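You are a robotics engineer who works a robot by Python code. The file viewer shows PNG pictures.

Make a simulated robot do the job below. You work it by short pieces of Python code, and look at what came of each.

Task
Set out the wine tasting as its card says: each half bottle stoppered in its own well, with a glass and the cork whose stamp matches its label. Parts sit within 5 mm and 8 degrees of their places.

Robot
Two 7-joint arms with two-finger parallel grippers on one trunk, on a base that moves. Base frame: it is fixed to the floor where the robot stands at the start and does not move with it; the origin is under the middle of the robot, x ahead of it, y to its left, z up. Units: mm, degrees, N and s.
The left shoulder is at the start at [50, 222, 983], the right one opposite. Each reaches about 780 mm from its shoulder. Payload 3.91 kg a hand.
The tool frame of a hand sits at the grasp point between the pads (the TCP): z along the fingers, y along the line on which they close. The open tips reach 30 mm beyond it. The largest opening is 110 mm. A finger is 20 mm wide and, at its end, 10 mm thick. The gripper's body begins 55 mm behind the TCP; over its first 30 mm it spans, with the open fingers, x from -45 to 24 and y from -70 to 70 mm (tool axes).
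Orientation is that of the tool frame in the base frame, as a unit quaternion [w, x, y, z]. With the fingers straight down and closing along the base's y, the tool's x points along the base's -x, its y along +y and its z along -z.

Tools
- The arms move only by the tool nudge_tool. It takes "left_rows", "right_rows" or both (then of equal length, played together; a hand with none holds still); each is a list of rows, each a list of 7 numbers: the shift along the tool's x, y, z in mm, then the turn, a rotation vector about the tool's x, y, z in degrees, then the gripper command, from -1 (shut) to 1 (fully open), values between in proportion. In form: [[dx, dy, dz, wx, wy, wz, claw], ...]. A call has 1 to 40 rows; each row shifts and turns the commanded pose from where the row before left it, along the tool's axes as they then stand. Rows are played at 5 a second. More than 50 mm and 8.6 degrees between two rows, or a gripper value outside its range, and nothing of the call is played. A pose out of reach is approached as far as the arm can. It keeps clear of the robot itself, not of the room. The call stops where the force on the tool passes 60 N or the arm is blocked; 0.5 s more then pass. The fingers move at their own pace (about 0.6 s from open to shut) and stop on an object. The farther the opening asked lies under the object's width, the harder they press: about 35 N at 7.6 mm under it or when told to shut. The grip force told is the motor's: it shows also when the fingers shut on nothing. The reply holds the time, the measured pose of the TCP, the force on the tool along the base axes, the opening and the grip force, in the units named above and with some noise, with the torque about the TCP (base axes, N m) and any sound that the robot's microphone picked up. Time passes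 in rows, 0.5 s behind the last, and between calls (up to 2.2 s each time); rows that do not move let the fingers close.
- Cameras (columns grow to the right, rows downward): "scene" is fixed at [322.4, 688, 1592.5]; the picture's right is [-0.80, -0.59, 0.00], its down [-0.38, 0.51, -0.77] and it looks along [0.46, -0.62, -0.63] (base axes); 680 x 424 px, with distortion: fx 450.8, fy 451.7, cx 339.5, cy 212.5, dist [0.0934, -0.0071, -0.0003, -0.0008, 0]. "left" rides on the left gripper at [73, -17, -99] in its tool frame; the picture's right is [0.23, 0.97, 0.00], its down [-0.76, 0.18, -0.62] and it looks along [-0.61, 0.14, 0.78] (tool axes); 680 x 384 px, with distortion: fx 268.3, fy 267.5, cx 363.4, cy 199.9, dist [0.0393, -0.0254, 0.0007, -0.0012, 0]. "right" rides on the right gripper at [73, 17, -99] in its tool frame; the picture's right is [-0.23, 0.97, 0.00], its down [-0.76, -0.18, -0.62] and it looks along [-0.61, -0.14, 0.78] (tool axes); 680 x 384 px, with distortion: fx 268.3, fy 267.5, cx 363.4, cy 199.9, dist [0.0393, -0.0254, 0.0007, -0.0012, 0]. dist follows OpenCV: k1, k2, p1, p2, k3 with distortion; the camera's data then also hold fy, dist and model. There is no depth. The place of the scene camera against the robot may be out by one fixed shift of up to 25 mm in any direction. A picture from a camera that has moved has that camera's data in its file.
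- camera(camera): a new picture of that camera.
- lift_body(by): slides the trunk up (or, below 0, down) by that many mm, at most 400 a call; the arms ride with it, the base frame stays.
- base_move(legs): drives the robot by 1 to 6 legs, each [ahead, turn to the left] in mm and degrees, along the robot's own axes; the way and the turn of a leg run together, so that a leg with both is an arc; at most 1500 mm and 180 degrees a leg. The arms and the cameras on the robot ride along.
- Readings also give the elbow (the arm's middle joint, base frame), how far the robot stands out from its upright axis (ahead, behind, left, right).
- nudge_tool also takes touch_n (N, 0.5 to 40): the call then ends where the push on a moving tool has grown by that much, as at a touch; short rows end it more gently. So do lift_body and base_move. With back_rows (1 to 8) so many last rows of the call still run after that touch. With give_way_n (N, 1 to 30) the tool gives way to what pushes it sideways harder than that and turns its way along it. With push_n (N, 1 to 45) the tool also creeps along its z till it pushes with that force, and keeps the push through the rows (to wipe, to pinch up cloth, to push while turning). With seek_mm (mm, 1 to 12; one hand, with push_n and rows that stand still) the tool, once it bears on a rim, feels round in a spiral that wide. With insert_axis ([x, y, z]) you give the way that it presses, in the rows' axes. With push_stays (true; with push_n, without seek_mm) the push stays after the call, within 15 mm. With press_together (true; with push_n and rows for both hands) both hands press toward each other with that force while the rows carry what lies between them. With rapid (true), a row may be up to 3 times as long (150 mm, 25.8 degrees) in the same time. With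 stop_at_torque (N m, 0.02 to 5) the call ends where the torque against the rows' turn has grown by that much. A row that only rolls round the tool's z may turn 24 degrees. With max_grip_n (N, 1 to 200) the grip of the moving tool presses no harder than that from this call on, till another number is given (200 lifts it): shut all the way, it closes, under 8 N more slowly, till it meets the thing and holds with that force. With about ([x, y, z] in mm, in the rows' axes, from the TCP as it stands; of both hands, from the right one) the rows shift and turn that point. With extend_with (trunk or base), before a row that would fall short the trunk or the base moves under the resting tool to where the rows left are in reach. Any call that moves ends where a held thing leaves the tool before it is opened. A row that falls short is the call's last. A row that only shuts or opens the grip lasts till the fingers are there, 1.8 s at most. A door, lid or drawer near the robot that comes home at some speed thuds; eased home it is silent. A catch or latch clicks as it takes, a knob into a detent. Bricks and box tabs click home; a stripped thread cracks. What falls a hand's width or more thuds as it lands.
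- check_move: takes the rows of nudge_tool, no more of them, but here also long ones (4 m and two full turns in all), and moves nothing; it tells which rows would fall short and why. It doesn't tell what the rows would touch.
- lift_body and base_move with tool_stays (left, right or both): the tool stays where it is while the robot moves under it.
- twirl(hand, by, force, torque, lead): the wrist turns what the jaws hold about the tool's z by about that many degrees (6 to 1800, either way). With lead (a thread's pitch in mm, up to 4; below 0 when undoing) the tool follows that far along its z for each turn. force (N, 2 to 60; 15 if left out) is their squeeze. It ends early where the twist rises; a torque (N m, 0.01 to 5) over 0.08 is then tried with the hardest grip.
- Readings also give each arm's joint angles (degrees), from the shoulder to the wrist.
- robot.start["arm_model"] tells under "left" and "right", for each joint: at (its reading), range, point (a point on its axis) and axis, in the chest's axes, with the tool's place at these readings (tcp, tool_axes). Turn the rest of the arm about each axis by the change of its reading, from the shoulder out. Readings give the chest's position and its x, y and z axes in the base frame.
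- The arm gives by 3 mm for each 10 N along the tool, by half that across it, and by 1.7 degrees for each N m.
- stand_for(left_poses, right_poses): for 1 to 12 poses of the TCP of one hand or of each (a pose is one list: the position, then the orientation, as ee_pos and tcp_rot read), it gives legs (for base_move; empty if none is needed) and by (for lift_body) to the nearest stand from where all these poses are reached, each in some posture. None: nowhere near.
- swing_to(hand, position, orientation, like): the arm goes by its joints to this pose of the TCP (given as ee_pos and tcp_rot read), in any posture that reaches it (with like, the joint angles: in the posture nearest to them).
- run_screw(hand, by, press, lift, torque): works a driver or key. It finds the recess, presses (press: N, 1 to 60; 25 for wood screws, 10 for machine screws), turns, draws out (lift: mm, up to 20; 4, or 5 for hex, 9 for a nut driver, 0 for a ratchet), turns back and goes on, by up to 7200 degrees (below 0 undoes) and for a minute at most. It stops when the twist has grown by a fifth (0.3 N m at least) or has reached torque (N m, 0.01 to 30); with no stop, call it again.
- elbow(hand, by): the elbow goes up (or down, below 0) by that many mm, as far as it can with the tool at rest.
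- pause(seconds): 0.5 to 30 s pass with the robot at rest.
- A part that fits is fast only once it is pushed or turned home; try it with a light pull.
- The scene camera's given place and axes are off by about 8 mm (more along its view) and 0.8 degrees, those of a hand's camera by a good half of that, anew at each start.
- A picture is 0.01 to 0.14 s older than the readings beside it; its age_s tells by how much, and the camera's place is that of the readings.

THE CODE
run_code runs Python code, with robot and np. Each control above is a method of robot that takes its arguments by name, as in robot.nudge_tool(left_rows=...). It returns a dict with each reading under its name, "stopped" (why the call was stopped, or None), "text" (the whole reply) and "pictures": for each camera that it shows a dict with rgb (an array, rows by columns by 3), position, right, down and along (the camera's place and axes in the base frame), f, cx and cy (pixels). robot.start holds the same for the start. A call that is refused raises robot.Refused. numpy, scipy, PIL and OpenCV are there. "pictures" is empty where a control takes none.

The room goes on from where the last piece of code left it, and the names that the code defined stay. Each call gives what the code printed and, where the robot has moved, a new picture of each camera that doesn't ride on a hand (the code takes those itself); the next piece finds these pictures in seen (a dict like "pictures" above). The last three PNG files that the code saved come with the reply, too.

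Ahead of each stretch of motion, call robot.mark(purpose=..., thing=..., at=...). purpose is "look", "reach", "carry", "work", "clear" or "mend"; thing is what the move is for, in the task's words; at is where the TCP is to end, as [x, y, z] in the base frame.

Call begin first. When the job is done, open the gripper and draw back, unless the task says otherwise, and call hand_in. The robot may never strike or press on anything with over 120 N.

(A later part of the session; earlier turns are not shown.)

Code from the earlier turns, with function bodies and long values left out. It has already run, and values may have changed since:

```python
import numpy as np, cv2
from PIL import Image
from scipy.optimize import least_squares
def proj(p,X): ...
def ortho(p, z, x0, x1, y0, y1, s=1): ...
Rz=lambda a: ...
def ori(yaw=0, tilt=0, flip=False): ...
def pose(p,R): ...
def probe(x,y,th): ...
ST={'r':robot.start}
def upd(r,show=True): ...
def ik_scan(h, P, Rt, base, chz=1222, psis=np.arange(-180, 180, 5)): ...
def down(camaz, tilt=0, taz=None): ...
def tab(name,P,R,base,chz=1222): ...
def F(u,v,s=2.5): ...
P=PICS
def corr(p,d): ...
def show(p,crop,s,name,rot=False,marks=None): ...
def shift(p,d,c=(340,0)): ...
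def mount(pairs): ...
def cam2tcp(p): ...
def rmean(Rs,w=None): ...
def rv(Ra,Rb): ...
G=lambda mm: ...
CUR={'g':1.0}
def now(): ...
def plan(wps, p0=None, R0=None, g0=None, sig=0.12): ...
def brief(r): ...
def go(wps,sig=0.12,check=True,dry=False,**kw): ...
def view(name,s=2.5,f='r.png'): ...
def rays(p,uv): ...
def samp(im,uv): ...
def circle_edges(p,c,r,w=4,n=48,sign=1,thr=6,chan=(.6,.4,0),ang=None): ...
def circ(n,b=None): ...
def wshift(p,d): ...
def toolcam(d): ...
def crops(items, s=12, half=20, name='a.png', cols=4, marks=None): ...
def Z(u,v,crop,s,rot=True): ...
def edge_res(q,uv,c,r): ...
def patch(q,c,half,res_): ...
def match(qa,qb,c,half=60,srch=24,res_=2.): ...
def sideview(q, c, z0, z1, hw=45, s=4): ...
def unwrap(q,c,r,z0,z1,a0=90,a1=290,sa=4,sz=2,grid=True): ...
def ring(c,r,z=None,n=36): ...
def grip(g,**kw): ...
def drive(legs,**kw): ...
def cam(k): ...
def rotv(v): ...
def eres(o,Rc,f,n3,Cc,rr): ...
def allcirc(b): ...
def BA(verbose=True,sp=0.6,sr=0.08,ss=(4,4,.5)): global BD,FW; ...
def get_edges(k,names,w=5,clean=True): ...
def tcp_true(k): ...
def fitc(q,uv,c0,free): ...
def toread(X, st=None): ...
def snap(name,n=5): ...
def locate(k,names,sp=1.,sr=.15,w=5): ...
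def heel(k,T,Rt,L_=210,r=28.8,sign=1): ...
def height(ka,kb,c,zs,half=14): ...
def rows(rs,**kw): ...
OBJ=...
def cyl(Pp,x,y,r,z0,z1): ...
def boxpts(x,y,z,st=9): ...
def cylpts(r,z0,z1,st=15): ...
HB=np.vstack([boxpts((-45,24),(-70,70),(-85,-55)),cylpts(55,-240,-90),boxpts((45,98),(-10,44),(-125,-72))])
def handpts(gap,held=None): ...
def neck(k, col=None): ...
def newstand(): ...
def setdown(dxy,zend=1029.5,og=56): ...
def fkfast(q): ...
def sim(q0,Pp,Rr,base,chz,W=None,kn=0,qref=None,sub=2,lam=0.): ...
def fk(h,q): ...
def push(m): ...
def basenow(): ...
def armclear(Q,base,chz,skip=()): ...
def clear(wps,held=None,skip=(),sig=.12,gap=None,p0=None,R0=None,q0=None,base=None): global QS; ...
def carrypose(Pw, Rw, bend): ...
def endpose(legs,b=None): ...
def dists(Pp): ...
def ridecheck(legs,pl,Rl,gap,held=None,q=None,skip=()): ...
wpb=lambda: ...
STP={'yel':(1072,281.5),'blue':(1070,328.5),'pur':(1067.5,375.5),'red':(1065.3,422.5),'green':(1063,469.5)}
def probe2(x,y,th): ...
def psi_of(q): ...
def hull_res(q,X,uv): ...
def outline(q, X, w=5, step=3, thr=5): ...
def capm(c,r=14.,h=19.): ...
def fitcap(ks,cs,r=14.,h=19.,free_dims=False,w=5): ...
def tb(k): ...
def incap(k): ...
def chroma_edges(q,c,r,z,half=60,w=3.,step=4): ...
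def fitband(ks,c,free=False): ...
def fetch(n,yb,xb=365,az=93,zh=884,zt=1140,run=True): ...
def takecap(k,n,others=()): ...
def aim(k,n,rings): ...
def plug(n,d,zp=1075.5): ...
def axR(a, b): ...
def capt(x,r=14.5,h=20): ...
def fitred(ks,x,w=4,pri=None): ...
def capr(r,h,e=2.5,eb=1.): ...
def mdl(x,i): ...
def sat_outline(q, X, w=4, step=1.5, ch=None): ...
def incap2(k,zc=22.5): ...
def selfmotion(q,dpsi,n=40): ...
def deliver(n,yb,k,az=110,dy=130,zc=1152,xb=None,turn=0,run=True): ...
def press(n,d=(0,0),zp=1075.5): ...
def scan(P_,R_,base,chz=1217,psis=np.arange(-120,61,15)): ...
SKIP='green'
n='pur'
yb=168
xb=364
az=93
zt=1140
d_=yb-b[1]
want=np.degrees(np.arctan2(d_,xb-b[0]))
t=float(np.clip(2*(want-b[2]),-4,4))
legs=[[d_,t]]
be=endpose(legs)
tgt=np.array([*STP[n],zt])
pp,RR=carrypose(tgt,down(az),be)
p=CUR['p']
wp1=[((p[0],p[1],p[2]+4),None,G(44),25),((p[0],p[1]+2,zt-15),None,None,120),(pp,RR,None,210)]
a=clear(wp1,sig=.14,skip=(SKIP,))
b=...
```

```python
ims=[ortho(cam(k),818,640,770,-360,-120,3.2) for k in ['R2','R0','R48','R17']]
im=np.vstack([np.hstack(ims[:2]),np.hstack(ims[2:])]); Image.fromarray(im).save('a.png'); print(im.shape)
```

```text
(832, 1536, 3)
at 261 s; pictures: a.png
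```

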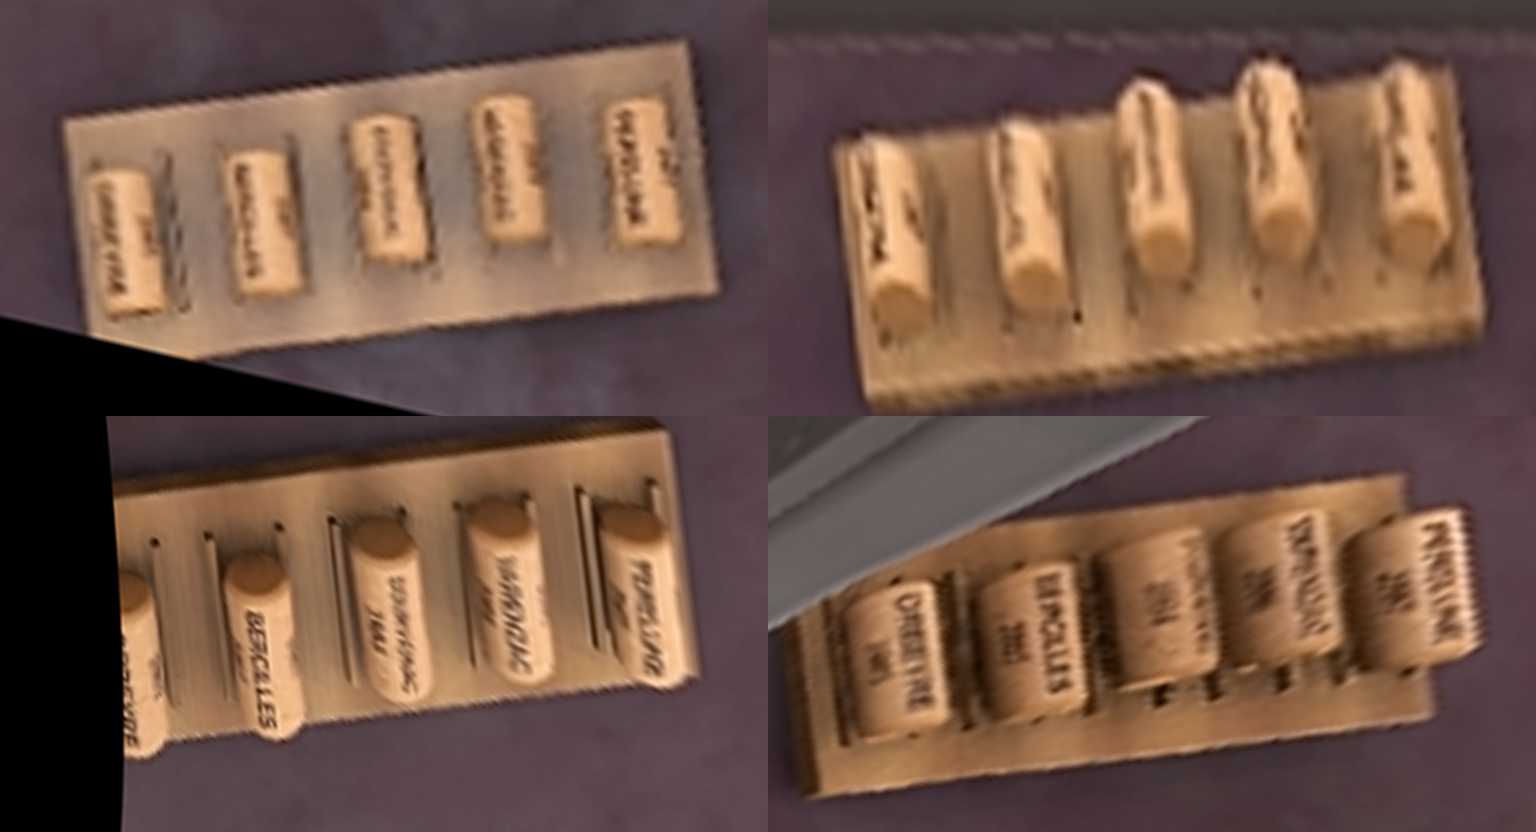

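```python
CK={'ORBEYRE':[694.7,-159.4,2],'BERCILLES':[700.3,-202.2,3],'DOURVIGNAC':[711.6,-241.6,5],'VARENZAC':[717.5,-279.1,1],'PERELUNE':[716.6,-320.3,4]}
def crad(i): 
    w=circ('w%d'%i); return w
print(circ('w1'),circ('r1'),circ('r5'))
PS=np.arange(-100,21,20)
def marg(P_,R_,base,chz):
    m=np.full(len(PS),-9.)
    for psi,q,E,mm in ik_scan('right',P_,R_,base,chz,PS):
        if q[5]>0: 
            i=list(PS).index(psi); m[i]=max(m[i],min(mm,(q[3]-10)))
    return m
poses=[([*CK['ORBEYRE'][:2],842],down(97,-12)),([*CK['PERELUNE'][:2],842],down(97)),([*CK['ORBEYRE'][:2],930],down(97)),([*CK['PERELUNE'][:2],930],down(97)),([928,-180,852],down(180,8)),([928,-380,852],down(180,8)),([928,-580,852],down(180,8)),([915,-580,920],down(180,8))]
import time; t0=time.time(); out=[]
for h in (0,15,30,45,60,75,90):
  for x in (290,360):
    for y in range(-620,-59,70):
      if x>300 and y<-375: continue
      M=np.array([marg(*p,(x,y,h),1210) for p in poses]); mm=M.min(0)
      out.append((np.convolve(mm,np.ones(3)/3,'valid').max(),x,y,h,mm.round().tolist()))
for o in sorted(out,reverse=True)[:14]: print(o)
print(time.time()-t0)
```

```text
(array([1023.3, -179.7,  827.7]), np.float64(30.845565794466538)) (array([ 862.3, -179. ,  821.7]), np.float64(30.275236568155233)) (array([ 860.5, -579. ,  821.7]), np.float64(30.275236568155233))
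(np.float64(17.755717386403774), 290, -410, 45, [23.0, 23.0, 7.0, -9.0, -9.0, -9.0, -9.0])
(np.float64(14.141797050621552), 360, -270, 15, [19.0, 19.0, 5.0, -9.0, -9.0, -9.0, -9.0])
(np.float64(13.025304747027358), 290, -480, 60, [21.0, 10.0, 8.0, -9.0, -9.0, -9.0, -9.0])
(np.float64(11.88439070579083), 290, -340, 45, [15.0, 15.0, 6.0, -9.0, -9.0, -9.0, -9.0])
(np.float64(11.397160878092706), 360, -340, 30, [15.0, 15.0, 4.0, -9.0, -9.0, -9.0, -9.0])
(np.float64(9.088076802045595), 290, -270, 30, [10.0, 13.0, 4.0, -9.0, -9.0, -9.0, -9.0])
(np.float64(7.0113058003244255), 290, -550, 75, [12.0, 18.0, -9.0, -9.0, -9.0, -9.0, -9.0])
(np.float64(6.288057654155598), 290, -480, 75, [4.0, 9.0, 7.0, -9.0, -9.0, -9.0, -9.0])
(np.float64(5.867024767236093), 360, -200, 15, [6.0, 9.0, 2.0, -9.0, -9.0, -9.0, -9.0])
(np.float64(5.785308979154635), 360, -270, 30, [7.0, 7.0, 4.0, -9.0, -9.0, -9.0, -9.0])
(np.float64(5.295719569830112), 290, -410, 60, [12.0, 12.0, -9.0, -9.0, -9.0, -9.0, -9.0])
(np.float64(4.834251208872502), 290, -340, 60, [5.0, 5.0, 4.0, -9.0, -9.0, -9.0, -9.0])
(np.float64(4.604629021612908), 290, -620, 90, [0.0, 5.0, 8.0, -9.0, -9.0, -9.0, -9.0])
(np.float64(3.269971882667903), 360, -340, 45, [3.0, 3.0, 3.0, -9.0, -9.0, -9.0, -9.0])
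3.4617013931274414
at 261 s; pictures: none, as the robot has not moved
```

```python
PS=np.arange(-120,21,20)
poses=[([*CK['ORBEYRE'][:2],845],down(277,0)),([*CK['PERELUNE'][:2],845],down(277,20)),([*CK['ORBEYRE'][:2],930],down(277)),([*CK['PERELUNE'][:2],930],down(277,20)),([920,-180,854],down(0,25,0)),([920,-380,854],down(0,25,0)),([920,-580,854],down(0,25,0)),([900,-580,920],down(0,25,0))]
pw=[([1021,-580,1137],down(80)),([1021,-580,1075],down(80))]
out=[]
for h in (0,15,30,45,60,75,90):
  for x in (250,295,350):
    for y in range(-620,-59,50):
      if x>300 and y<-375: continue
      M=np.array([marg(*p,(x,y,h),1210) for p in poses]); mm=M.min(0); mw=np.array([marg(*p,(x,y,h),1210) for p in pw]).min(0)
      out.append((round(np.convolve(mm,np.ones(4)/4,'valid').max()),x,y,h,mm.round().astype(int).tolist(),mw.round().astype(int).tolist()))
for o in sorted(out,reverse=True)[:12]: print(o)
print()
for o in sorted([o for o in out if max(o[5])>10],reverse=True)[:12]: print(o)
```

```text
(10, 295, -120, 0, [11, 11, 8, 8, -9, -9, -9, -9], [-9, -9, -9, -9, -9, -9, -9, -9])
(9, 250, -120, 15, [10, 11, 8, 6, -9, -9, -9, -9], [-9, -9, -9, -9, -9, -9, -9, -9])
(8, 295, -170, 0, [12, 8, 6, 7, -9, -9, -9, -9], [-9, -9, -9, -9, -9, -9, -9, -9])
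(7, 250, -70, 30, [8, 10, 8, 1, -9, -9, -9, -9], [-9, -9, -9, -9, -9, -9, -9, -9])
(7, 250, -170, 15, [11, 7, 5, 4, -9, -9, -9, -9], [-9, -9, -9, -9, -9, -9, -9, -9])
(6, 250, -220, 15, [11, 6, 3, 5, -9, -9, -9, -9], [-9, -9, -9, -9, -9, -9, -9, -9])
(3, 295, -70, 15, [8, 8, 4, -9, -9, -9, -9, -9], [-9, -9, -9, -9, -9, -9, -9, -9])
(3, 250, -70, 45, [7, 7, 7, -9, -9, 1, -9, -9], [-9, -9, -9, -9, -9, -9, -9, -9])
(2, 350, -70, 0, [8, 6, 2, -9, -9, -9, -9, -9], [-9, -9, -9, -9, -9, -9, -9, -9])
(1, 250, -120, 30, [8, 6, 1, -9, -9, -9, -9, -9], [-9, -9, -9, -9, -9, -9, -9, -9])
(0, 295, -270, 45, [-9, 0, 8, 3, -9, -9, -9, -9], [6, 11, 16, 18, 18, 18, 18, 18])
(-1, 350, -170, 30, [-9, 0, 6, 0, -9, -9, -9, -9], [8, 12, 12, 10, 12, 12, 11, 11])

(0, 295, -270, 45, [-9, 0, 8, 3, -9, -9, -9, -9], [6, 11, 16, 18, 18, 18, 18, 18])
(-1, 350, -170, 30, [-9, 0, 6, 0, -9, -9, -9, -9], [8, 12, 12, 10, 12, 12, 11, 11])
(-1, 295, -270, 60, [-9, -9, 1, 3, 0, -9, -9, -9], [6, 11, 16, 21, 21, 21, 21, 21])
(-1, 295, -520, 75, [-9, -9, 5, 10, -9, -9, -9, -9], [-9, 9, 19, 23, 18, 14, 11, 13])
(-2, 350, -220, 30, [-9, 4, 5, -9, -9, -9, -9, -9], [4, 10, 16, 18, 21, 14, 8, 12])
(-3, 350, -270, 30, [-9, 5, 1, -9, -9, -9, -9, -9], [1, 10, 17, 20, 18, 9, 2, 10])
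(-3, 350, -370, 45, [-9, -9, 3, 3, -9, -9, -9, -9], [-9, 8, 20, 29, 18, 9, 12, 22])
(-3, 295, -320, 45, [-9, 2, 4, -9, -9, -9, -9, -9], [4, 10, 17, 24, 26, 20, 14, 19])
(-3, 295, -470, 60, [-9, -9, 4, 2, -9, -9, -9, -9], [-9, 9, 19, 29, 22, 15, 14, 26])
(-4, 350, -170, 45, [-9, -9, 0, 0, -9, -9, -9, -9], [5, 11, 17, 22, 25, 25, 25, 24])
(-4, 350, -370, 30, [-9, -9, 2, 0, -9, -9, -9, -9], [-9, 9, 19, 15, 11, 1, -9, 5])
(-4, 295, -320, 60, [-9, -9, 0, 0, -9, -9, -9, -9], [2, 10, 18, 25, 28, 24, 22, 20])
at 261 s; pictures: none, as the robot has not moved
```

```python
PS=np.arange(-140,-39,10)
def search(poses,pw=None,n=10,hs=(0,15,30,45,60,75),ys=range(-620,-159,40),k=5):
    out=[]
    for h in hs:
      for x in (260,300,355):
        for y in ys:
          if x>300 and y<-375: continue
          M=np.array([marg(*p,(x,y,h),1215) for p in poses]); sc=min(np.convolve(m,np.ones(k)/k,'valid').max() for m in M)
          mw=np.array([marg(*p,(x,y,h),1215) for p in pw]).min(0) if pw else np.zeros(1)
          out.append((round(sc),x,y,h,M.min(0).round().astype(int).tolist(),round(mw.max())))
    for o in sorted(out,reverse=True)[:n]: print(o)
    return out
poses=[([*CK['ORBEYRE'][:2],845],down(97,-12)),([*CK['PERELUNE'][:2],845],down(97)),([*CK['ORBEYRE'][:2],900],down(97,-12)),([*CK['PERELUNE'][:2],900],down(97)),([928,-180,854],down(180,8)),([928,-380,854],down(180,8)),([928,-580,854],down(180,8)),([915,-580,900],down(180,8))]
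o=search(poses,pw)
best=sorted(o,reverse=True)[0]
for p in poses: print(p[0]); scan(*p,best[1:4],1215,np.array([-120,-90,-60]))
```

```text
(23, 300, -420, 45, [-9, 6, 12, 20, 23, 23, 9, 23, 10, -9, -9], 27)
(23, 300, -500, 60, [-9, 6, 12, 20, 15, 14, 7, 16, 6, -9, -9], 30)
(22, 260, -500, 75, [-9, 5, 12, 11, 10, 13, 16, 15, 1, 1, -9], 28)
(21, 260, -460, 60, [-9, 6, 12, 20, 17, 16, 7, 13, 2, -9, -9], 28)
(20, 300, -380, 45, [-9, 5, 12, 19, 21, 16, 16, 10, 5, -9, -9], 27)
(20, 300, -460, 60, [-9, 5, 12, 19, 18, 10, 13, 16, 1, -9, -9], 30)
(20, 300, -540, 75, [-9, 5, 12, 12, 9, 12, 16, 8, 4, -9, -9], 26)
(19, 355, -260, 15, [-9, 5, 10, 13, 16, 18, 20, 21, 10, -9, -9], 10)
(19, 355, -300, 15, [-9, 5, 12, 19, 19, 19, 19, 18, 12, -9, -9], 19)
(19, 355, -340, 30, [-9, 5, 12, 19, 19, 19, 19, 7, 7, 2, -9], 19)
[694.7, -159.4, 845]
   -120 [46.0, 28.0, -63.0, 90.0, -128.0, 80.0, 1.0] [ 722. -486. 1032.] 35
   -90 [69.0, 31.0, -97.0, 90.0, 69.0, -61.0, -168.0] [ 765. -465. 1120.] 4
   -90 [69.0, 31.0, -97.0, 90.0, -111.0, 61.0, 12.0] [ 765. -465. 1120.] 50
   -60 [91.0, 23.0, -129.0, 90.0, 86.0, -40.0, -162.0] [ 763. -417. 1208.] 10
   -60 [91.0, 23.0, -129.0, 90.0, -94.0, 40.0, 18.0] [ 763. -417. 1208.] 18
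[716.6, -320.3, 845]
   -120 [25.0, 45.0, -45.0, 111.0, -131.0, 95.0, -6.0] [ 709. -609. 1021.] 20
   -90 [60.0, 55.0, -90.0, 111.0, 64.0, -74.0, -172.0] [ 771. -590. 1121.] 0
   -90 [60.0, 55.0, -90.0, 111.0, -116.0, 74.0, 8.0] [ 771. -590. 1121.] 33
   -60 [95.0, 45.0, -135.0, 111.0, 77.0, -51.0, -162.0] [ 790. -528. 1221.] 10
   -60 [95.0, 45.0, -135.0, 111.0, -103.0, 51.0, 18.0] [ 790. -528. 1221.] 12
[694.7, -159.4, 900]
   -120 [50.0, 29.0, -61.0, 96.0, -124.0, 87.0, 3.0] [ 735. -483. 1051.] 28
   -90 [75.0, 34.0, -95.0, 96.0, 74.0, -67.0, -167.0] [ 774. -470. 1148.] 5
   -90 [75.0, 34.0, -95.0, 96.0, -106.0, 67.0, 13.0] [ 774. -470. 1148.] 48
   -60 [99.0, 26.0, -128.0, 96.0, 91.0, -44.0, -163.0] [ 767. -429. 1246.] 9
   -60 [99.0, 26.0, -128.0, 96.0, -89.0, 44.0, 17.0] [ 767. -429. 1246.] 19
[716.6, -320.3, 900]
   -120 [30.0, 47.0, -43.0, 117.0, -124.0, 103.0, -2.0] [ 724. -604. 1038.] 12
   -90 [68.0, 58.0, -90.0, 117.0, 71.0, -79.0, -171.0] [ 778. -596. 1149.] 1
   -90 [68.0, 58.0, -90.0, 117.0, -109.0, 79.0, 9.0] [ 778. -596. 1149.] 27
   -60 [106.0, 47.0, -137.0, 117.0, 84.0, -54.0, -164.0] [ 787. -542. 1261.] 8
   -60 [106.0, 47.0, -137.0, 117.0, -96.0, 54.0, 16.0] [ 787. -542. 1261.] 10
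[928, -180, 854]
   -120 [64.0, 17.0, -57.0, 33.0, 50.0, -77.0, 57.0] [ 730. -406. 1097.] 31
   -120 [64.0, 17.0, -57.0, 33.0, -130.0, 77.0, -123.0] [ 730. -406. 1097.] 31
   -90 [72.0, 20.0, -89.0, 33.0, 77.0, -69.0, 61.0] [ 743. -406. 1127.] 31
   -90 [72.0, 20.0, -89.0, 33.0, -103.0, 69.0, -119.0] [ 743. -406. 1127.] 31
   -60 [81.0, 17.0, -120.0, 33.0, 106.0, -61.0, 61.0] [ 745. -393. 1158.] 27
   -60 [81.0, 17.0, -120.0, 33.0, -74.0, 61.0, -119.0] [ 745. -393. 1158.] 27
[928, -380, 854]
   -120 [30.0, 48.0, -29.0, 81.0, 47.0, -87.0, 56.0] [ 728. -611. 1045.] 28
   -120 [30.0, 48.0, -29.0, 81.0, -133.0, 87.0, -124.0] [ 728. -611. 1045.] 28
   -90 [55.0, 60.0, -73.0, 81.0, 68.0, -71.0, 67.0] [ 766. -621. 1126.] 44
   -90 [55.0, 60.0, -73.0, 81.0, -112.0, 71.0, -113.0] [ 766. -621. 1126.] 44
   -60 [91.0, 57.0, -128.0, 81.0, 89.0, -52.0, 72.0] [ 787. -587. 1207.] 19
   -60 [91.0, 57.0, -128.0, 81.0, -91.0, 52.0, -108.0] [ 787. -587. 1207.] 19
[928, -580, 854]
   -120 [-11.0, 52.0, 19.0, 89.0, 49.0, -86.0, 33.0] [ 651. -723. 1038.] 29
   -120 [-11.0, 52.0, 19.0, 89.0, -131.0, 86.0, -147.0] [ 651. -723. 1038.] 25
   -90 [-21.0, 73.0, 5.0, 89.0, 68.0, -68.0, 44.0] [ 685. -751. 1126.] 45
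   -90 [-21.0, 73.0, 5.0, 89.0, -112.0, 68.0, -136.0] [ 685. -751. 1126.] 36
   -60 [-54.0, 94.0, 17.0, 89.0, 86.0, -48.0, 50.0] [ 724. -729. 1214.] 12
   -60 [-54.0, 94.0, 17.0, 89.0, -94.0, 48.0, -130.0] [ 724. -729. 1214.] 12
[915, -580, 900]
   -120 [-16.0, 55.0, 26.0, 97.0, 52.0, -93.0, 36.0] [ 649. -736. 1051.] 22
   -120 [-16.0, 55.0, 26.0, 97.0, -128.0, 93.0, -144.0] [ 649. -736. 1051.] 22
   -90 [-38.0, 75.0, 26.0, 97.0, 70.0, -73.0, 47.0] [ 677. -767. 1150.] 28
   -90 [-38.0, 75.0, 26.0, 97.0, -110.0, 73.0, -133.0] [ 677. -767. 1150.] 28
   -60 [5.0, 98.0, -39.0, 97.0, 88.0, -51.0, 52.0] [ 711. -742. 1248.] 47
   -60 [5.0, 98.0, -39.0, 97.0, -92.0, 51.0, -128.0] [ 711. -742. 1248.] 44
at 261 s; pictures: none, as the robot has not moved
```

```python
q=np.array(ST['r']['right_joint angles']); a=ridecheck(legs,CUR['p'],CUR['R'],44,None,q); print(legs)
assert a>15
drive(legs); newstand()
wp2=[((*STP['pur'],960),down(93),None,170),((*STP['pur'],915),None,None,90)]
a=clear(wp2+[((*STP['pur'],861),None,None,60)],gap=44); print([round(psi_of(q)) for q in QS[::2]])
if a>15:
    go(wp2); snap('R54'); view('R54'); print('psi',psi_of(ST['r']['right_joint angles']))
    clear([((*STP['pur'],861),None,None,60)],gap=44)
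```

```text
ride {'red': 44, 'wall': 36}
[[521.7, 0.7544366950852748]]
t 264.5 stop: None | pos [1061.8, 368.2, 1140.1] F [0.6, -0.4, 0.9] T [0.02, -0.04, -0.01] gap 44.3 0.2
   q [55.3, 108.1, -47.6, 64.5, -84.7, 102.6, -42.2] elbow [872.5, 163.6, 1265.1] base [359.7, 163.6, 90.4] chest [361.3, 164.3, 1210.3]
   now [1062.6  368.  1140.5] camaz 93.5 z [0.0023, -0.0012, -1.0]
15 rows; clearance {'wall': (35, 14), 'top': (33, 14)}
   arm {'card': (45, 15), 'wall': (56, 15)} q end [  54.   95. -100.   58.  -59.   54.  -49.] elbow [ 881.  213. 1210.] margin [113.  37.  47.  56.  79.  12. 123.]
[-92, -86, -76, -67, -60, -55, -51, -47]
t 267.2 stop: None | pos [1066.0, 367.8, 914.8] F [-1.1, -0.7, 1.1] T [0.02, 0.01, 0.0] gap 44.3 0.1
   q [54.2, 101.1, -90.0, 64.3, -66.8, 62.2, -45.2] elbow [879.7, 190.8, 1233.0] base [359.6, 164.1, 90.4] chest [361.3, 164.8, 1209.6]
   > right joints allow a turn about the tool's z of: [220.0, -120.0]
   err [-0.2  1.5  0.6] [-0.03, -0.11, -0.01]
psi -55.98246060175321
7 rows; clearance {'wall': (35, 6), 'top': (33, 6)}
   arm {'card': (44, 7), 'wall': (56, 0)} q end [ 52.  95. -98.  58. -59.  54. -49.] elbow [ 881.  214. 1210.] margin [116.  46.  49.  56.  97.  53. 123.]
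at 267 s; pictures: scene, r.png
```

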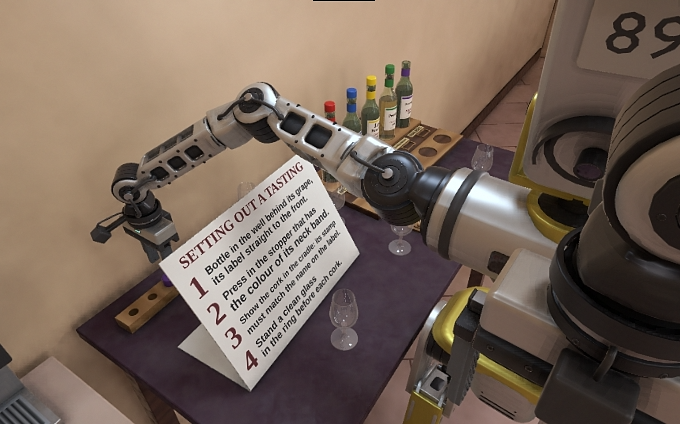

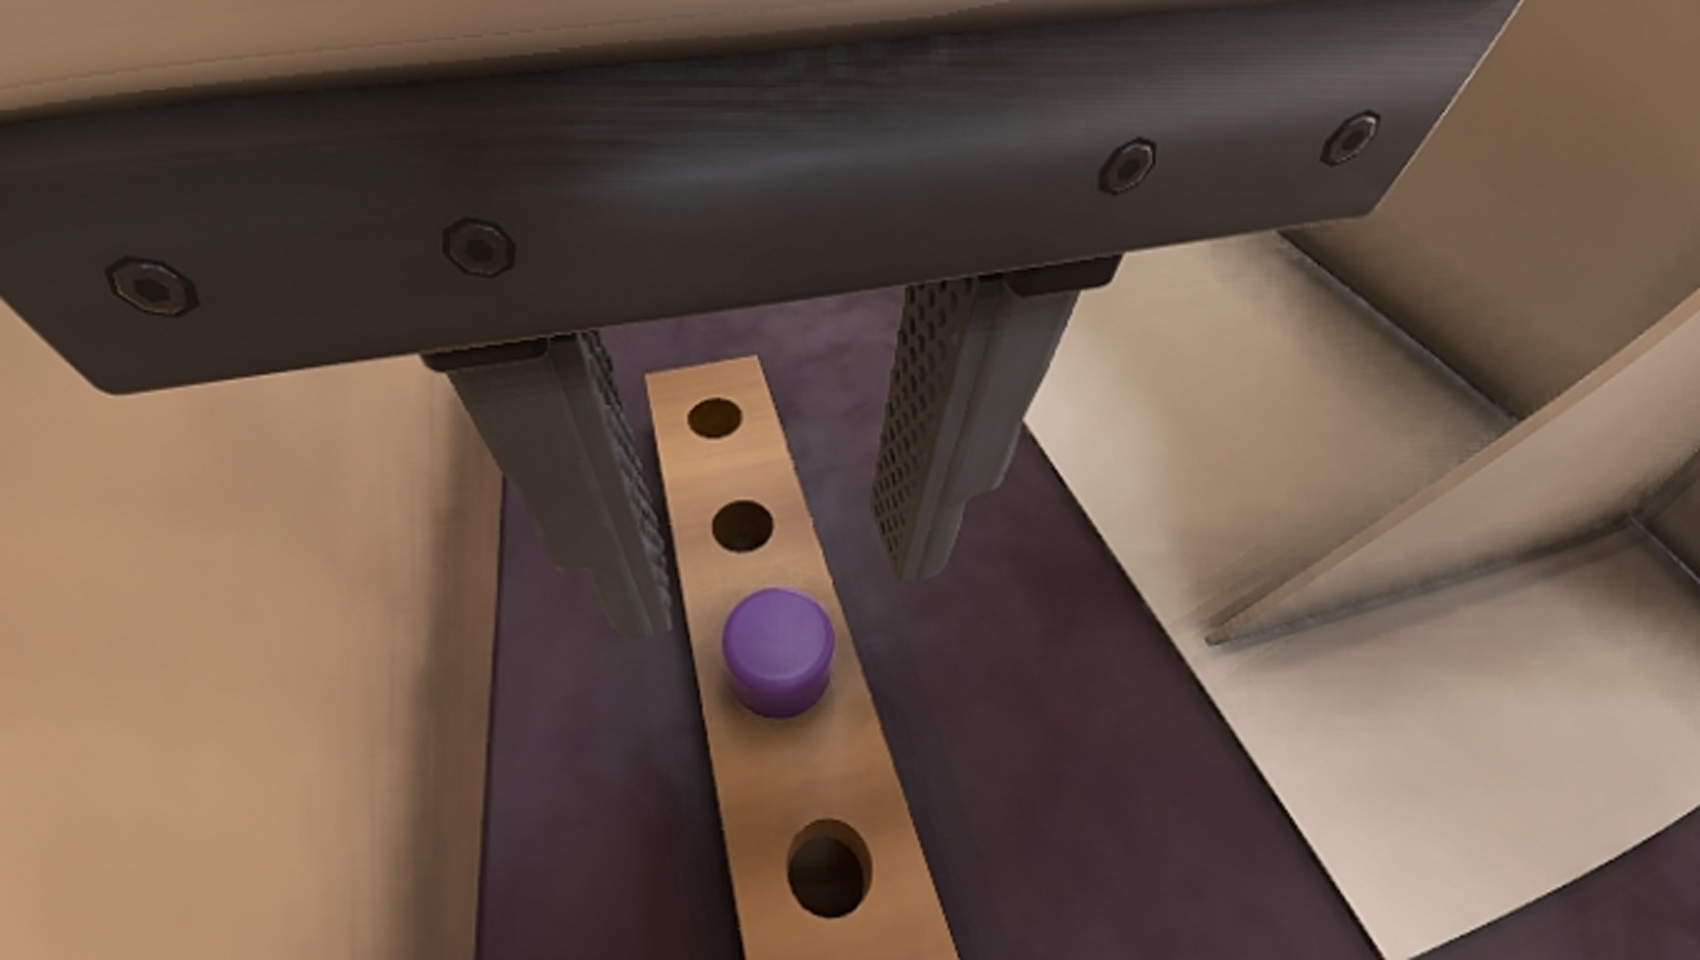

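```python
ok=takecap('R54','pur'); print(ok); assert ok
b,chz=basenow()
s=least_squares(lambda z:np.array(endpose([[z[0],0],[z[1],45-b[2]]])[:2])-[298,-420],[-430,-165]); legs=[[float(s.x[0]),0],[float(s.x[1]),float(45-b[2])]]; be=endpose(legs); print(legs,be)
w=np.array([*OBJ['pur'][1:3],1150.]); Rl=CUR['R']; pp,_=carrypose(w,Rl,be); p=CUR['p']; print(pp)
wp1=[((p[0],p[1],p[2]+32),None,None,60),((p[0],p[1]+15,1050),None,None,170),(p+(pp-p)*[.4,.45,0.95],None,None,190),(pp,None,None,190)]
a=clear(wp1,'s',gap=28,sig=.14,skip=('top',)); q1=QS[-1]; print([round(psi_of(q)) for q in QS[::2]]); a2=ridecheck(legs,pp,Rl,28,'s',q1)
go(wp1+[(pp-[0,0,75],None,None,200)],sig=.14,dry=True)
```

```text
fit [1066.52, 363.98, 844.5, 14.22, 20.0] rms 0.08
   shift [-0.1 -2.9]
t 269.2 stop: None | pos [1067.5, 364.2, 861.6] F [0.3, -0.5, -0.3] T [-0.02, 0.01, -0.02] gap 44.3 0.0
   q [51.0, 94.9, -97.5, 58.5, -58.5, 53.9, -49.6] elbow [882.1, 216.1, 1213.5] base [359.6, 164.1, 90.4] chest [361.4, 164.8, 1209.6]
   > right joints allow a turn about the tool's z of: [220.0, -120.0]
   err [0.4 0.2 0.1] [-0.02, -0.04, 0.04]
t 269.8 stop: None | pos [1067.5, 364.0, 861.5] F [0.4, -0.3, -0.6] T [0.02, 0.01, 0.01] gap 27.3 35.1
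   q [50.9, 94.9, -97.5, 58.5, -58.5, 53.9, -49.6] elbow [882.1, 216.1, 1213.5] base [359.6, 164.1, 90.4] chest [361.4, 164.8, 1209.6]
   > left_mean force: [0.06, 0.17, 0.17]
   > right_mean force: [0.15, -0.03, 0.07]
   > right joints allow a turn about the tool's z of: [220.0, -120.0]
   d [ 0.2 -0.1 -0.1] [-0.01, -0.03, 0.01]
True
[[-420.77831677188993, 0], [-181.97716028628443, -45.50418984516334]] (np.float64(298.0), np.float64(-420.0), np.float64(45.0))
[ 982.4  568.9 1150. ]
17 rows; clearance {'wall': (35, 7)}
   arm {'card': (45, 0), 'wall': (55, 8)} q end [  83.   67.  -42.   50. -122.  119.  -30.] elbow [ 852.  347. 1209.] margin [ 87.  40.  50.  48.  41.  -5. 122.]
[-46, -47, -52, -62, -72, -85, -107, -128, -132]
   ride {'yel': 29, 'pur': 44, 'blue': 36, 'red': 34, 'green': 24, 'wall': 43}
19 rows: every row is in reach
at 270 s; pictures: scene
```

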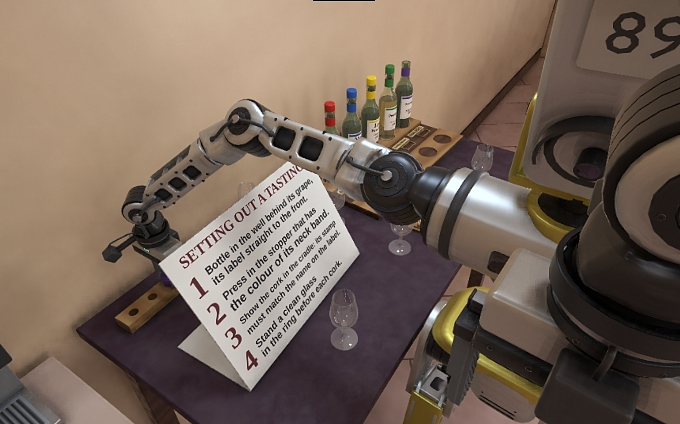

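```python
robot.mark(purpose='carry',thing='purple stopper',at=[*map(float,OBJ['pur'][1:3]),1081])
r=go(wp1,sig=.14); assert not r['stopped']
print('psi',psi_of(r['right_joint angles'])); assert ridecheck(legs,CUR['p'],CUR['R'],28,'s',np.array(r['right_joint angles']))>12
drive(legs); newstand()
snap('R55'); view('R55')
```

```text
t 273.6 stop: None | pos [982.0, 568.8, 1150.5] F [-0.9, -0.4, -0.2] T [0.0, 0.01, 0.0] gap 27.3 34.7
   q [90.7, 69.9, -56.6, 50.1, -113.4, 115.8, -27.6] elbow [856.7, 338.1, 1222.6] base [359.6, 164.1, 90.4] chest [361.4, 164.5, 1209.4]
   > right joints allow a turn about the tool's z of: [200.0, -140.0]
   err [ 0.1 -0.6  0. ] [-0.16, -0.07, 0.01]
psi -121.53165888640223
   ride {'yel': 29, 'pur': 44, 'blue': 36, 'red': 34, 'green': 24, 'wall': 43}
t 278.6 stop: None | pos [1023.2, -578.0, 1149.5] F [0.7, 0.4, 0.0] T [0.04, 0.0, -0.04] gap 27.3 35.6
   q [90.8, 69.8, -56.5, 50.1, -113.5, 115.8, -27.6] elbow [768.0, -649.1, 1223.5] base [298.4, -422.5, 45.4] chest [297.8, -421.9, 1209.5]
   now [1022.5 -578.1 1149.7] camaz 47.8 z [-0.0015, -0.002, -1.0]
at 279 s; pictures: scene, r.png
```

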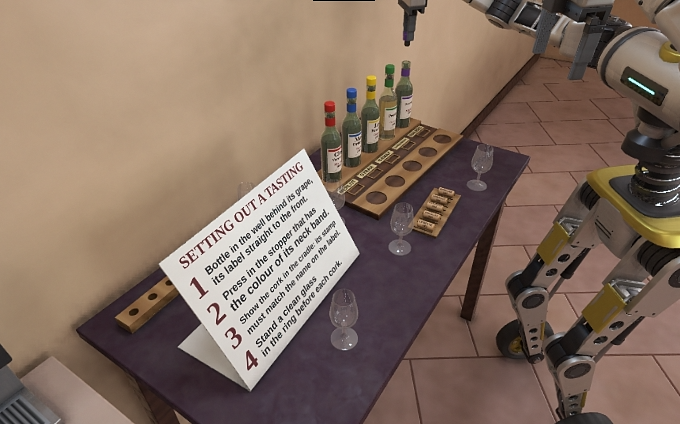

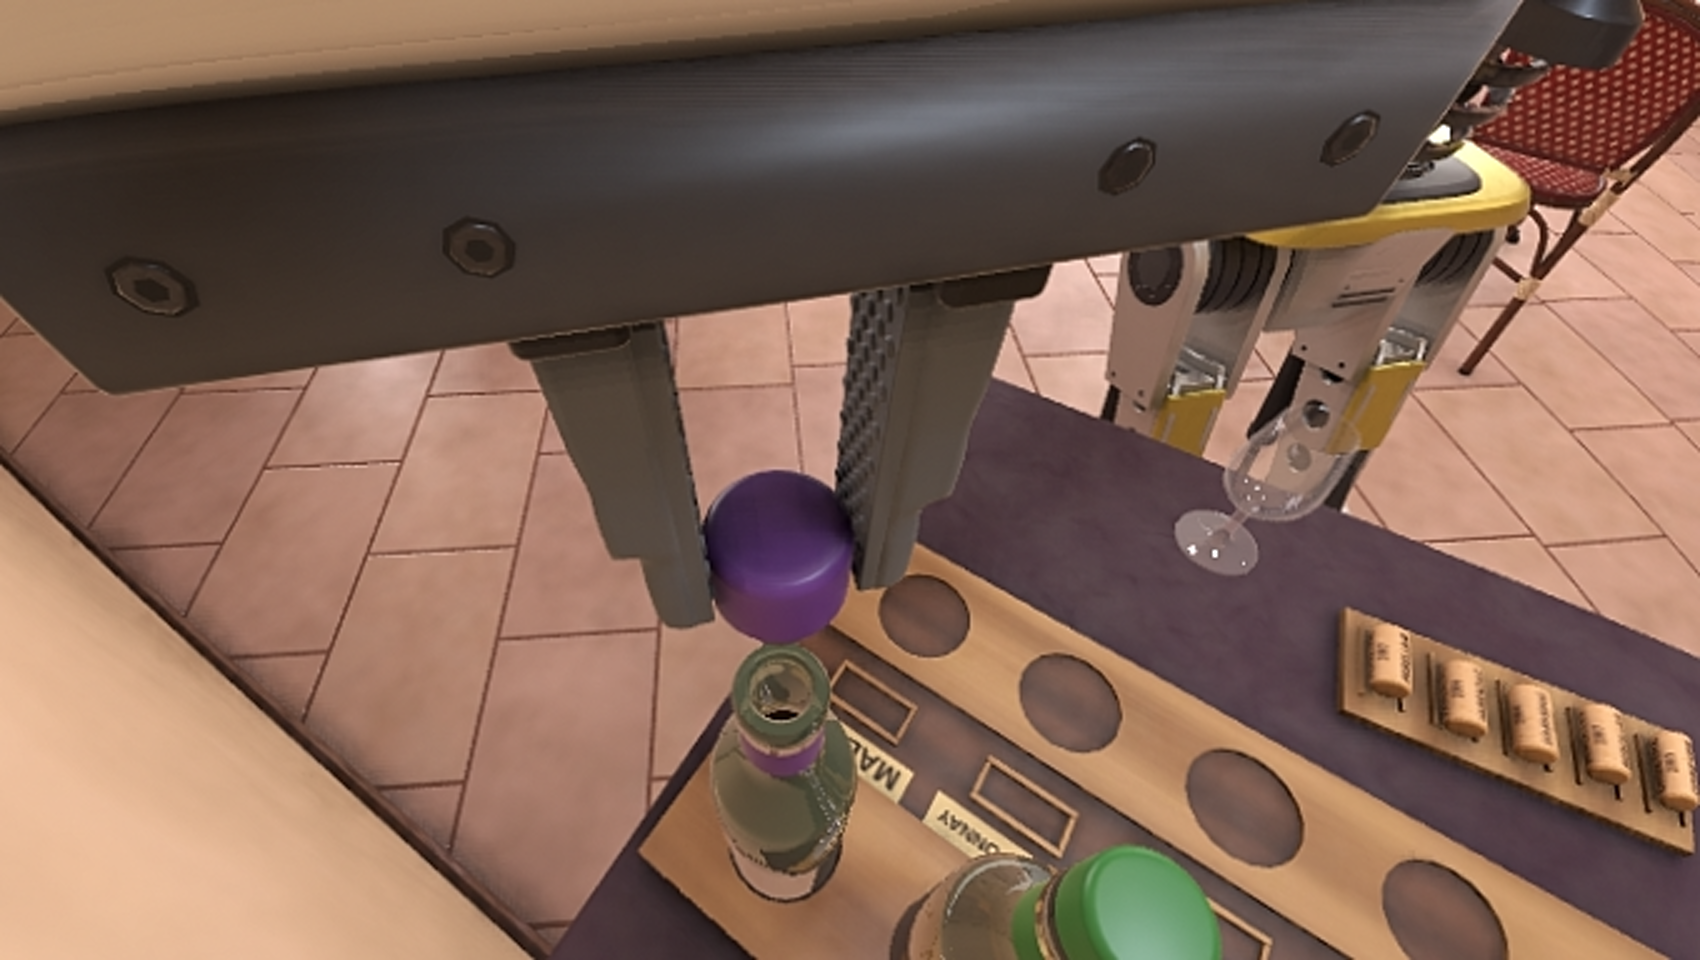

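```python
d=aim('R55','pur','r3 r4 r5'); incap2('R55')
p=CUR['p']+[d[0],d[1],0]
wp=[((p[0],p[1],CUR['p'][2]-14),None,None,60),((p[0],p[1],1075),None,None,60)]
clear(wp,gap=28,skip=('pur',)); go(wp,dry=True)
```

```text
R55 r3 48 off [-1.68, 0.81]; R55 r4 48 off [-1.84, 0.86]; R55 r5 45 off [-1.52, 1.08]; 
   dp [0.74, -0.51, 0.59, -0.05, -0.13, -0.0] rms 0.16
   band [1021.7, -580.11, 1004.12, 1028.17, 14.0] rms 0.05 [30, 28]
   cap in tool [-0.84, -0.35, 17.37] rms 0.27
   mouth [1021.7 -580.1] plug [1022.7 -579.1] d [-1. -1.]
R55 [2.24, -0.29, -22.06, 3.52] rms 0.25
9 rows; clearance {}
   arm {} q end [ 85.  76. -71.  57. -99. 102. -23.] elbow [ 756. -679. 1209.] margin [ 78.  71.  76.  48.  50.  -1. 144.]
9 rows: every row is in reach
at 279 s; pictures: scene, a.png
```

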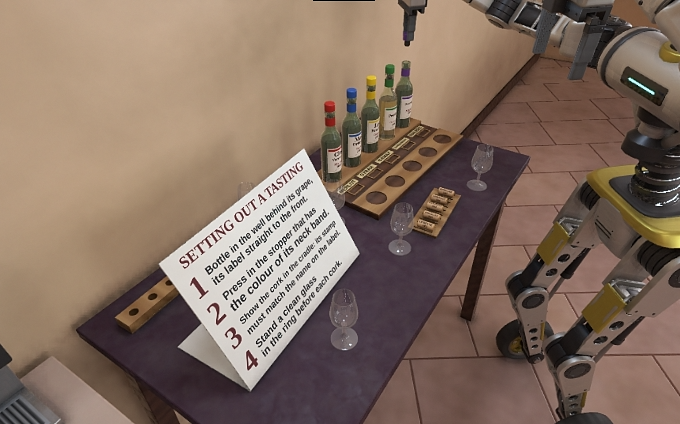

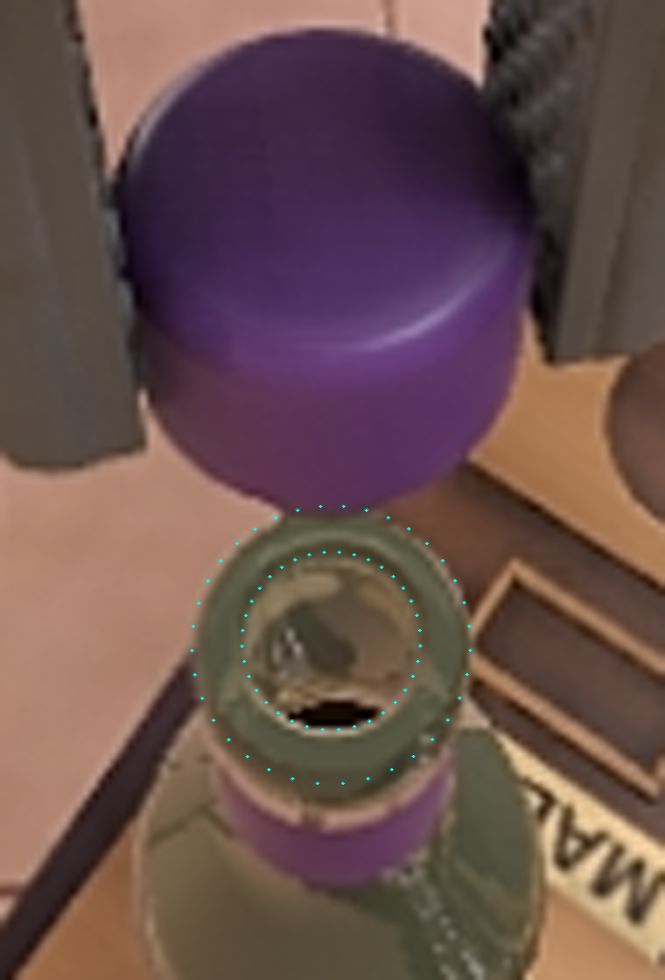

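```python
ok=plug('pur',d); print(ok); snap('R56'); view('R56')
```

```text
t 280.7 stop: None | pos [1021.3, -578.3, 1108.4] F [-0.2, -0.9, -0.3] T [-0.01, 0.01, 0.0] gap 27.3 35.2
   q [82.5, 73.0, -56.5, 54.3, -108.0, 109.8, -25.0] elbow [765.2, -664.5, 1207.7] base [298.2, -422.6, 45.4] chest [297.8, -421.9, 1209.5]
   > right joints allow a turn about the tool's z of: [200.0, -140.0]
   err [1.1 0.3 0.3] [-0.05, 0.03, 0.01]
t 283.2 stop: None | pos [1020.1, -578.5, 1080.6] F [0.0, -2.6, 9.6] T [-0.08, 0.1, 0.03] gap 27.3 35.1
   q [77.1, 74.8, -56.9, 56.7, -104.7, 105.2, -23.6] elbow [758.7, -672.5, 1201.8] base [298.2, -422.7, 45.4] chest [297.7, -422.8, 1209.4]
   > right joints allow a turn about the tool's z of: [190.0, -150.0]
   > heard: snap
   err [-0.8 -0.1  5.1] [-0.06, 0.07, 0.07]
t 284.0 stop: None | pos [1021.9, -579.0, 1081.3] F [0.2, -0.7, -3.8] T [-0.03, 0.1, 0.03] gap 27.3 34.9
   q [77.6, 74.5, -56.9, 56.2, -105.1, 105.8, -23.8] elbow [758.9, -673.6, 1199.5] base [298.3, -422.6, 45.4] chest [299.2, -422.1, 1209.4]
   > left_mean force: [-0.11, 0.01, 0.16]
   > right_mean force: [-0.52, -0.72, -3.42]
   > right joints allow a turn about the tool's z of: [190.0, -140.0]
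holds
True
at 284 s; pictures: scene, r.png
```

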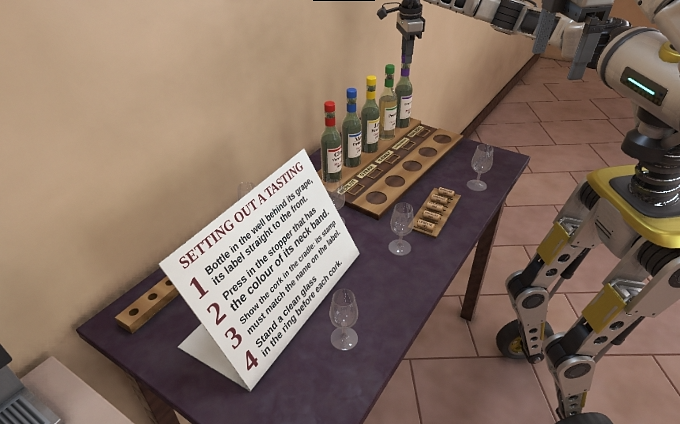

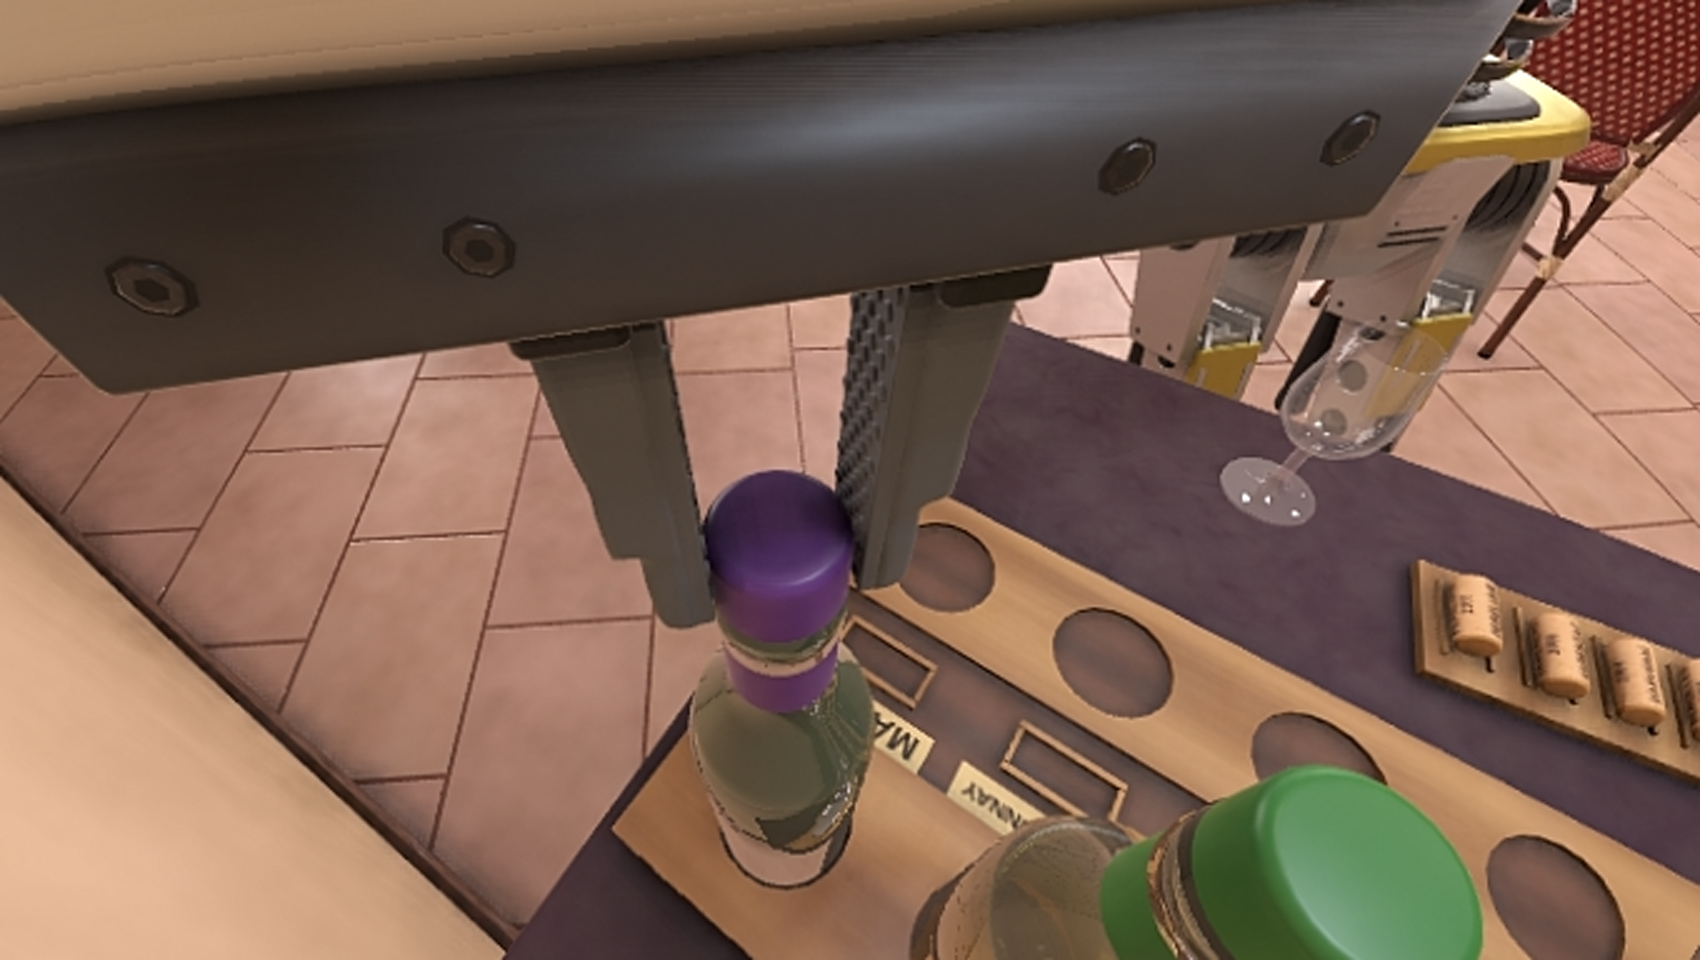

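```python
locate('R56','r4 r5',w=4); locate('R48','r1 r2 r3 r4',w=4)
def corkm(c,yaw,r=11,L=45,e=1.2):
    a=np.linspace(0,2*np.pi,40,endpoint=False); X=np.vstack([np.c_[np.full(40,s*l),rr*np.cos(a),rr*np.sin(a)] for s in (-1,1) for l,rr in ((L/2,r-e),(L/2-e,r))])
    return X@Rz(yaw).T+c
names=list(CK)
def lum_outline(q,X,w=3,step=1.5,thr=4):
    return outline(q,X,w=w,step=step,thr=thr)
def fitcorks(ks,ns,x=None,w=3,free=True,its=3,ret=False):
    n=len(ns); x=np.r_[np.ravel([CKF[m] for m in ns]),CD] ; xi=x.copy()
    md=lambda x,i:corkm(np.r_[x[3*i:3*i+2],x[-3]],x[3*i+2],x[-2],x[-1])
    for it in range(its):
        Qs={k:cam(k) for k in ks}
        E=[(k,i,lum_outline(Qs[k],md(x,i),w=w if it==0 else 2)) for k in ks for i in range(n)]; E=[e for e in E if len(e[2])>10]
        f=lambda x:np.concatenate([hull_res(Qs[k],md(x,i),e)/.4 for k,i,e in E]+[(x[-3:]-xi[-3:])/(3 if free else .02),(x[:-3]-xi[:-3])/10])
        s=least_squares(f,x,loss='cauchy'); x=s.x
    print('   corks',{m:x[3*i:3*i+3].round(1).tolist() for i,m in enumerate(ns)},x[-3:].round(2).tolist(),'rms %.2f'%(.4*np.sqrt(np.median(s.fun**2))))
    for i,m in enumerate(ns): CKF[m]=x[3*i:3*i+3]
    CD[:]=x[-3:]
CKF={m:np.r_[CK[m][:2],7.] for m in CK}; CD=np.array([818,11,45.])
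fitcorks(['R2','R47','R48','R55','R56','R17'],names)
def allc(k): return np.vstack([proj(cam(k),corkm(np.r_[CKF[m][:2],CD[0]],CKF[m][2],*CD[1:])[::2]) for m in names])
show(P['R55'],(0,30,155,145),8,'a.png',True,allc('R55')); show(P['R48'],(30,0,185,150),6,'b.png',True,allc('R48'))
```

```text
R56 r4 48 off [-1.63, 1.29]; R56 r5 36 off [-1.91, 1.43]; 
   dp [0.39, -0.53, -0.23, -0.04, -0.14, 0.11] rms 0.16
R48 r1 45 off [-0.76, -0.28]; R48 r2 48 off [-0.87, -0.13]; R48 r3 48 off [-1.09, -0.08]; R48 r4 48 off [-1.43, -0.17]; 
   dp [0.18, 0.39, 0.28, 0.01, -0.07, 0.11] rms 0.16
   corks {'ORBEYRE': [694.2, -160.4, 6.8], 'BERCILLES': [700.1, -202.3, 7.4], 'DOURVIGNAC': [711.2, -241.9, 7.5], 'VARENZAC': [717.3, -279.3, 7.7], 'PERELUNE': [715.7, -320.0, 7.6]} [817.9, 9.71, 44.35] rms 0.34
at 284 s; pictures: a.png, b.png
```

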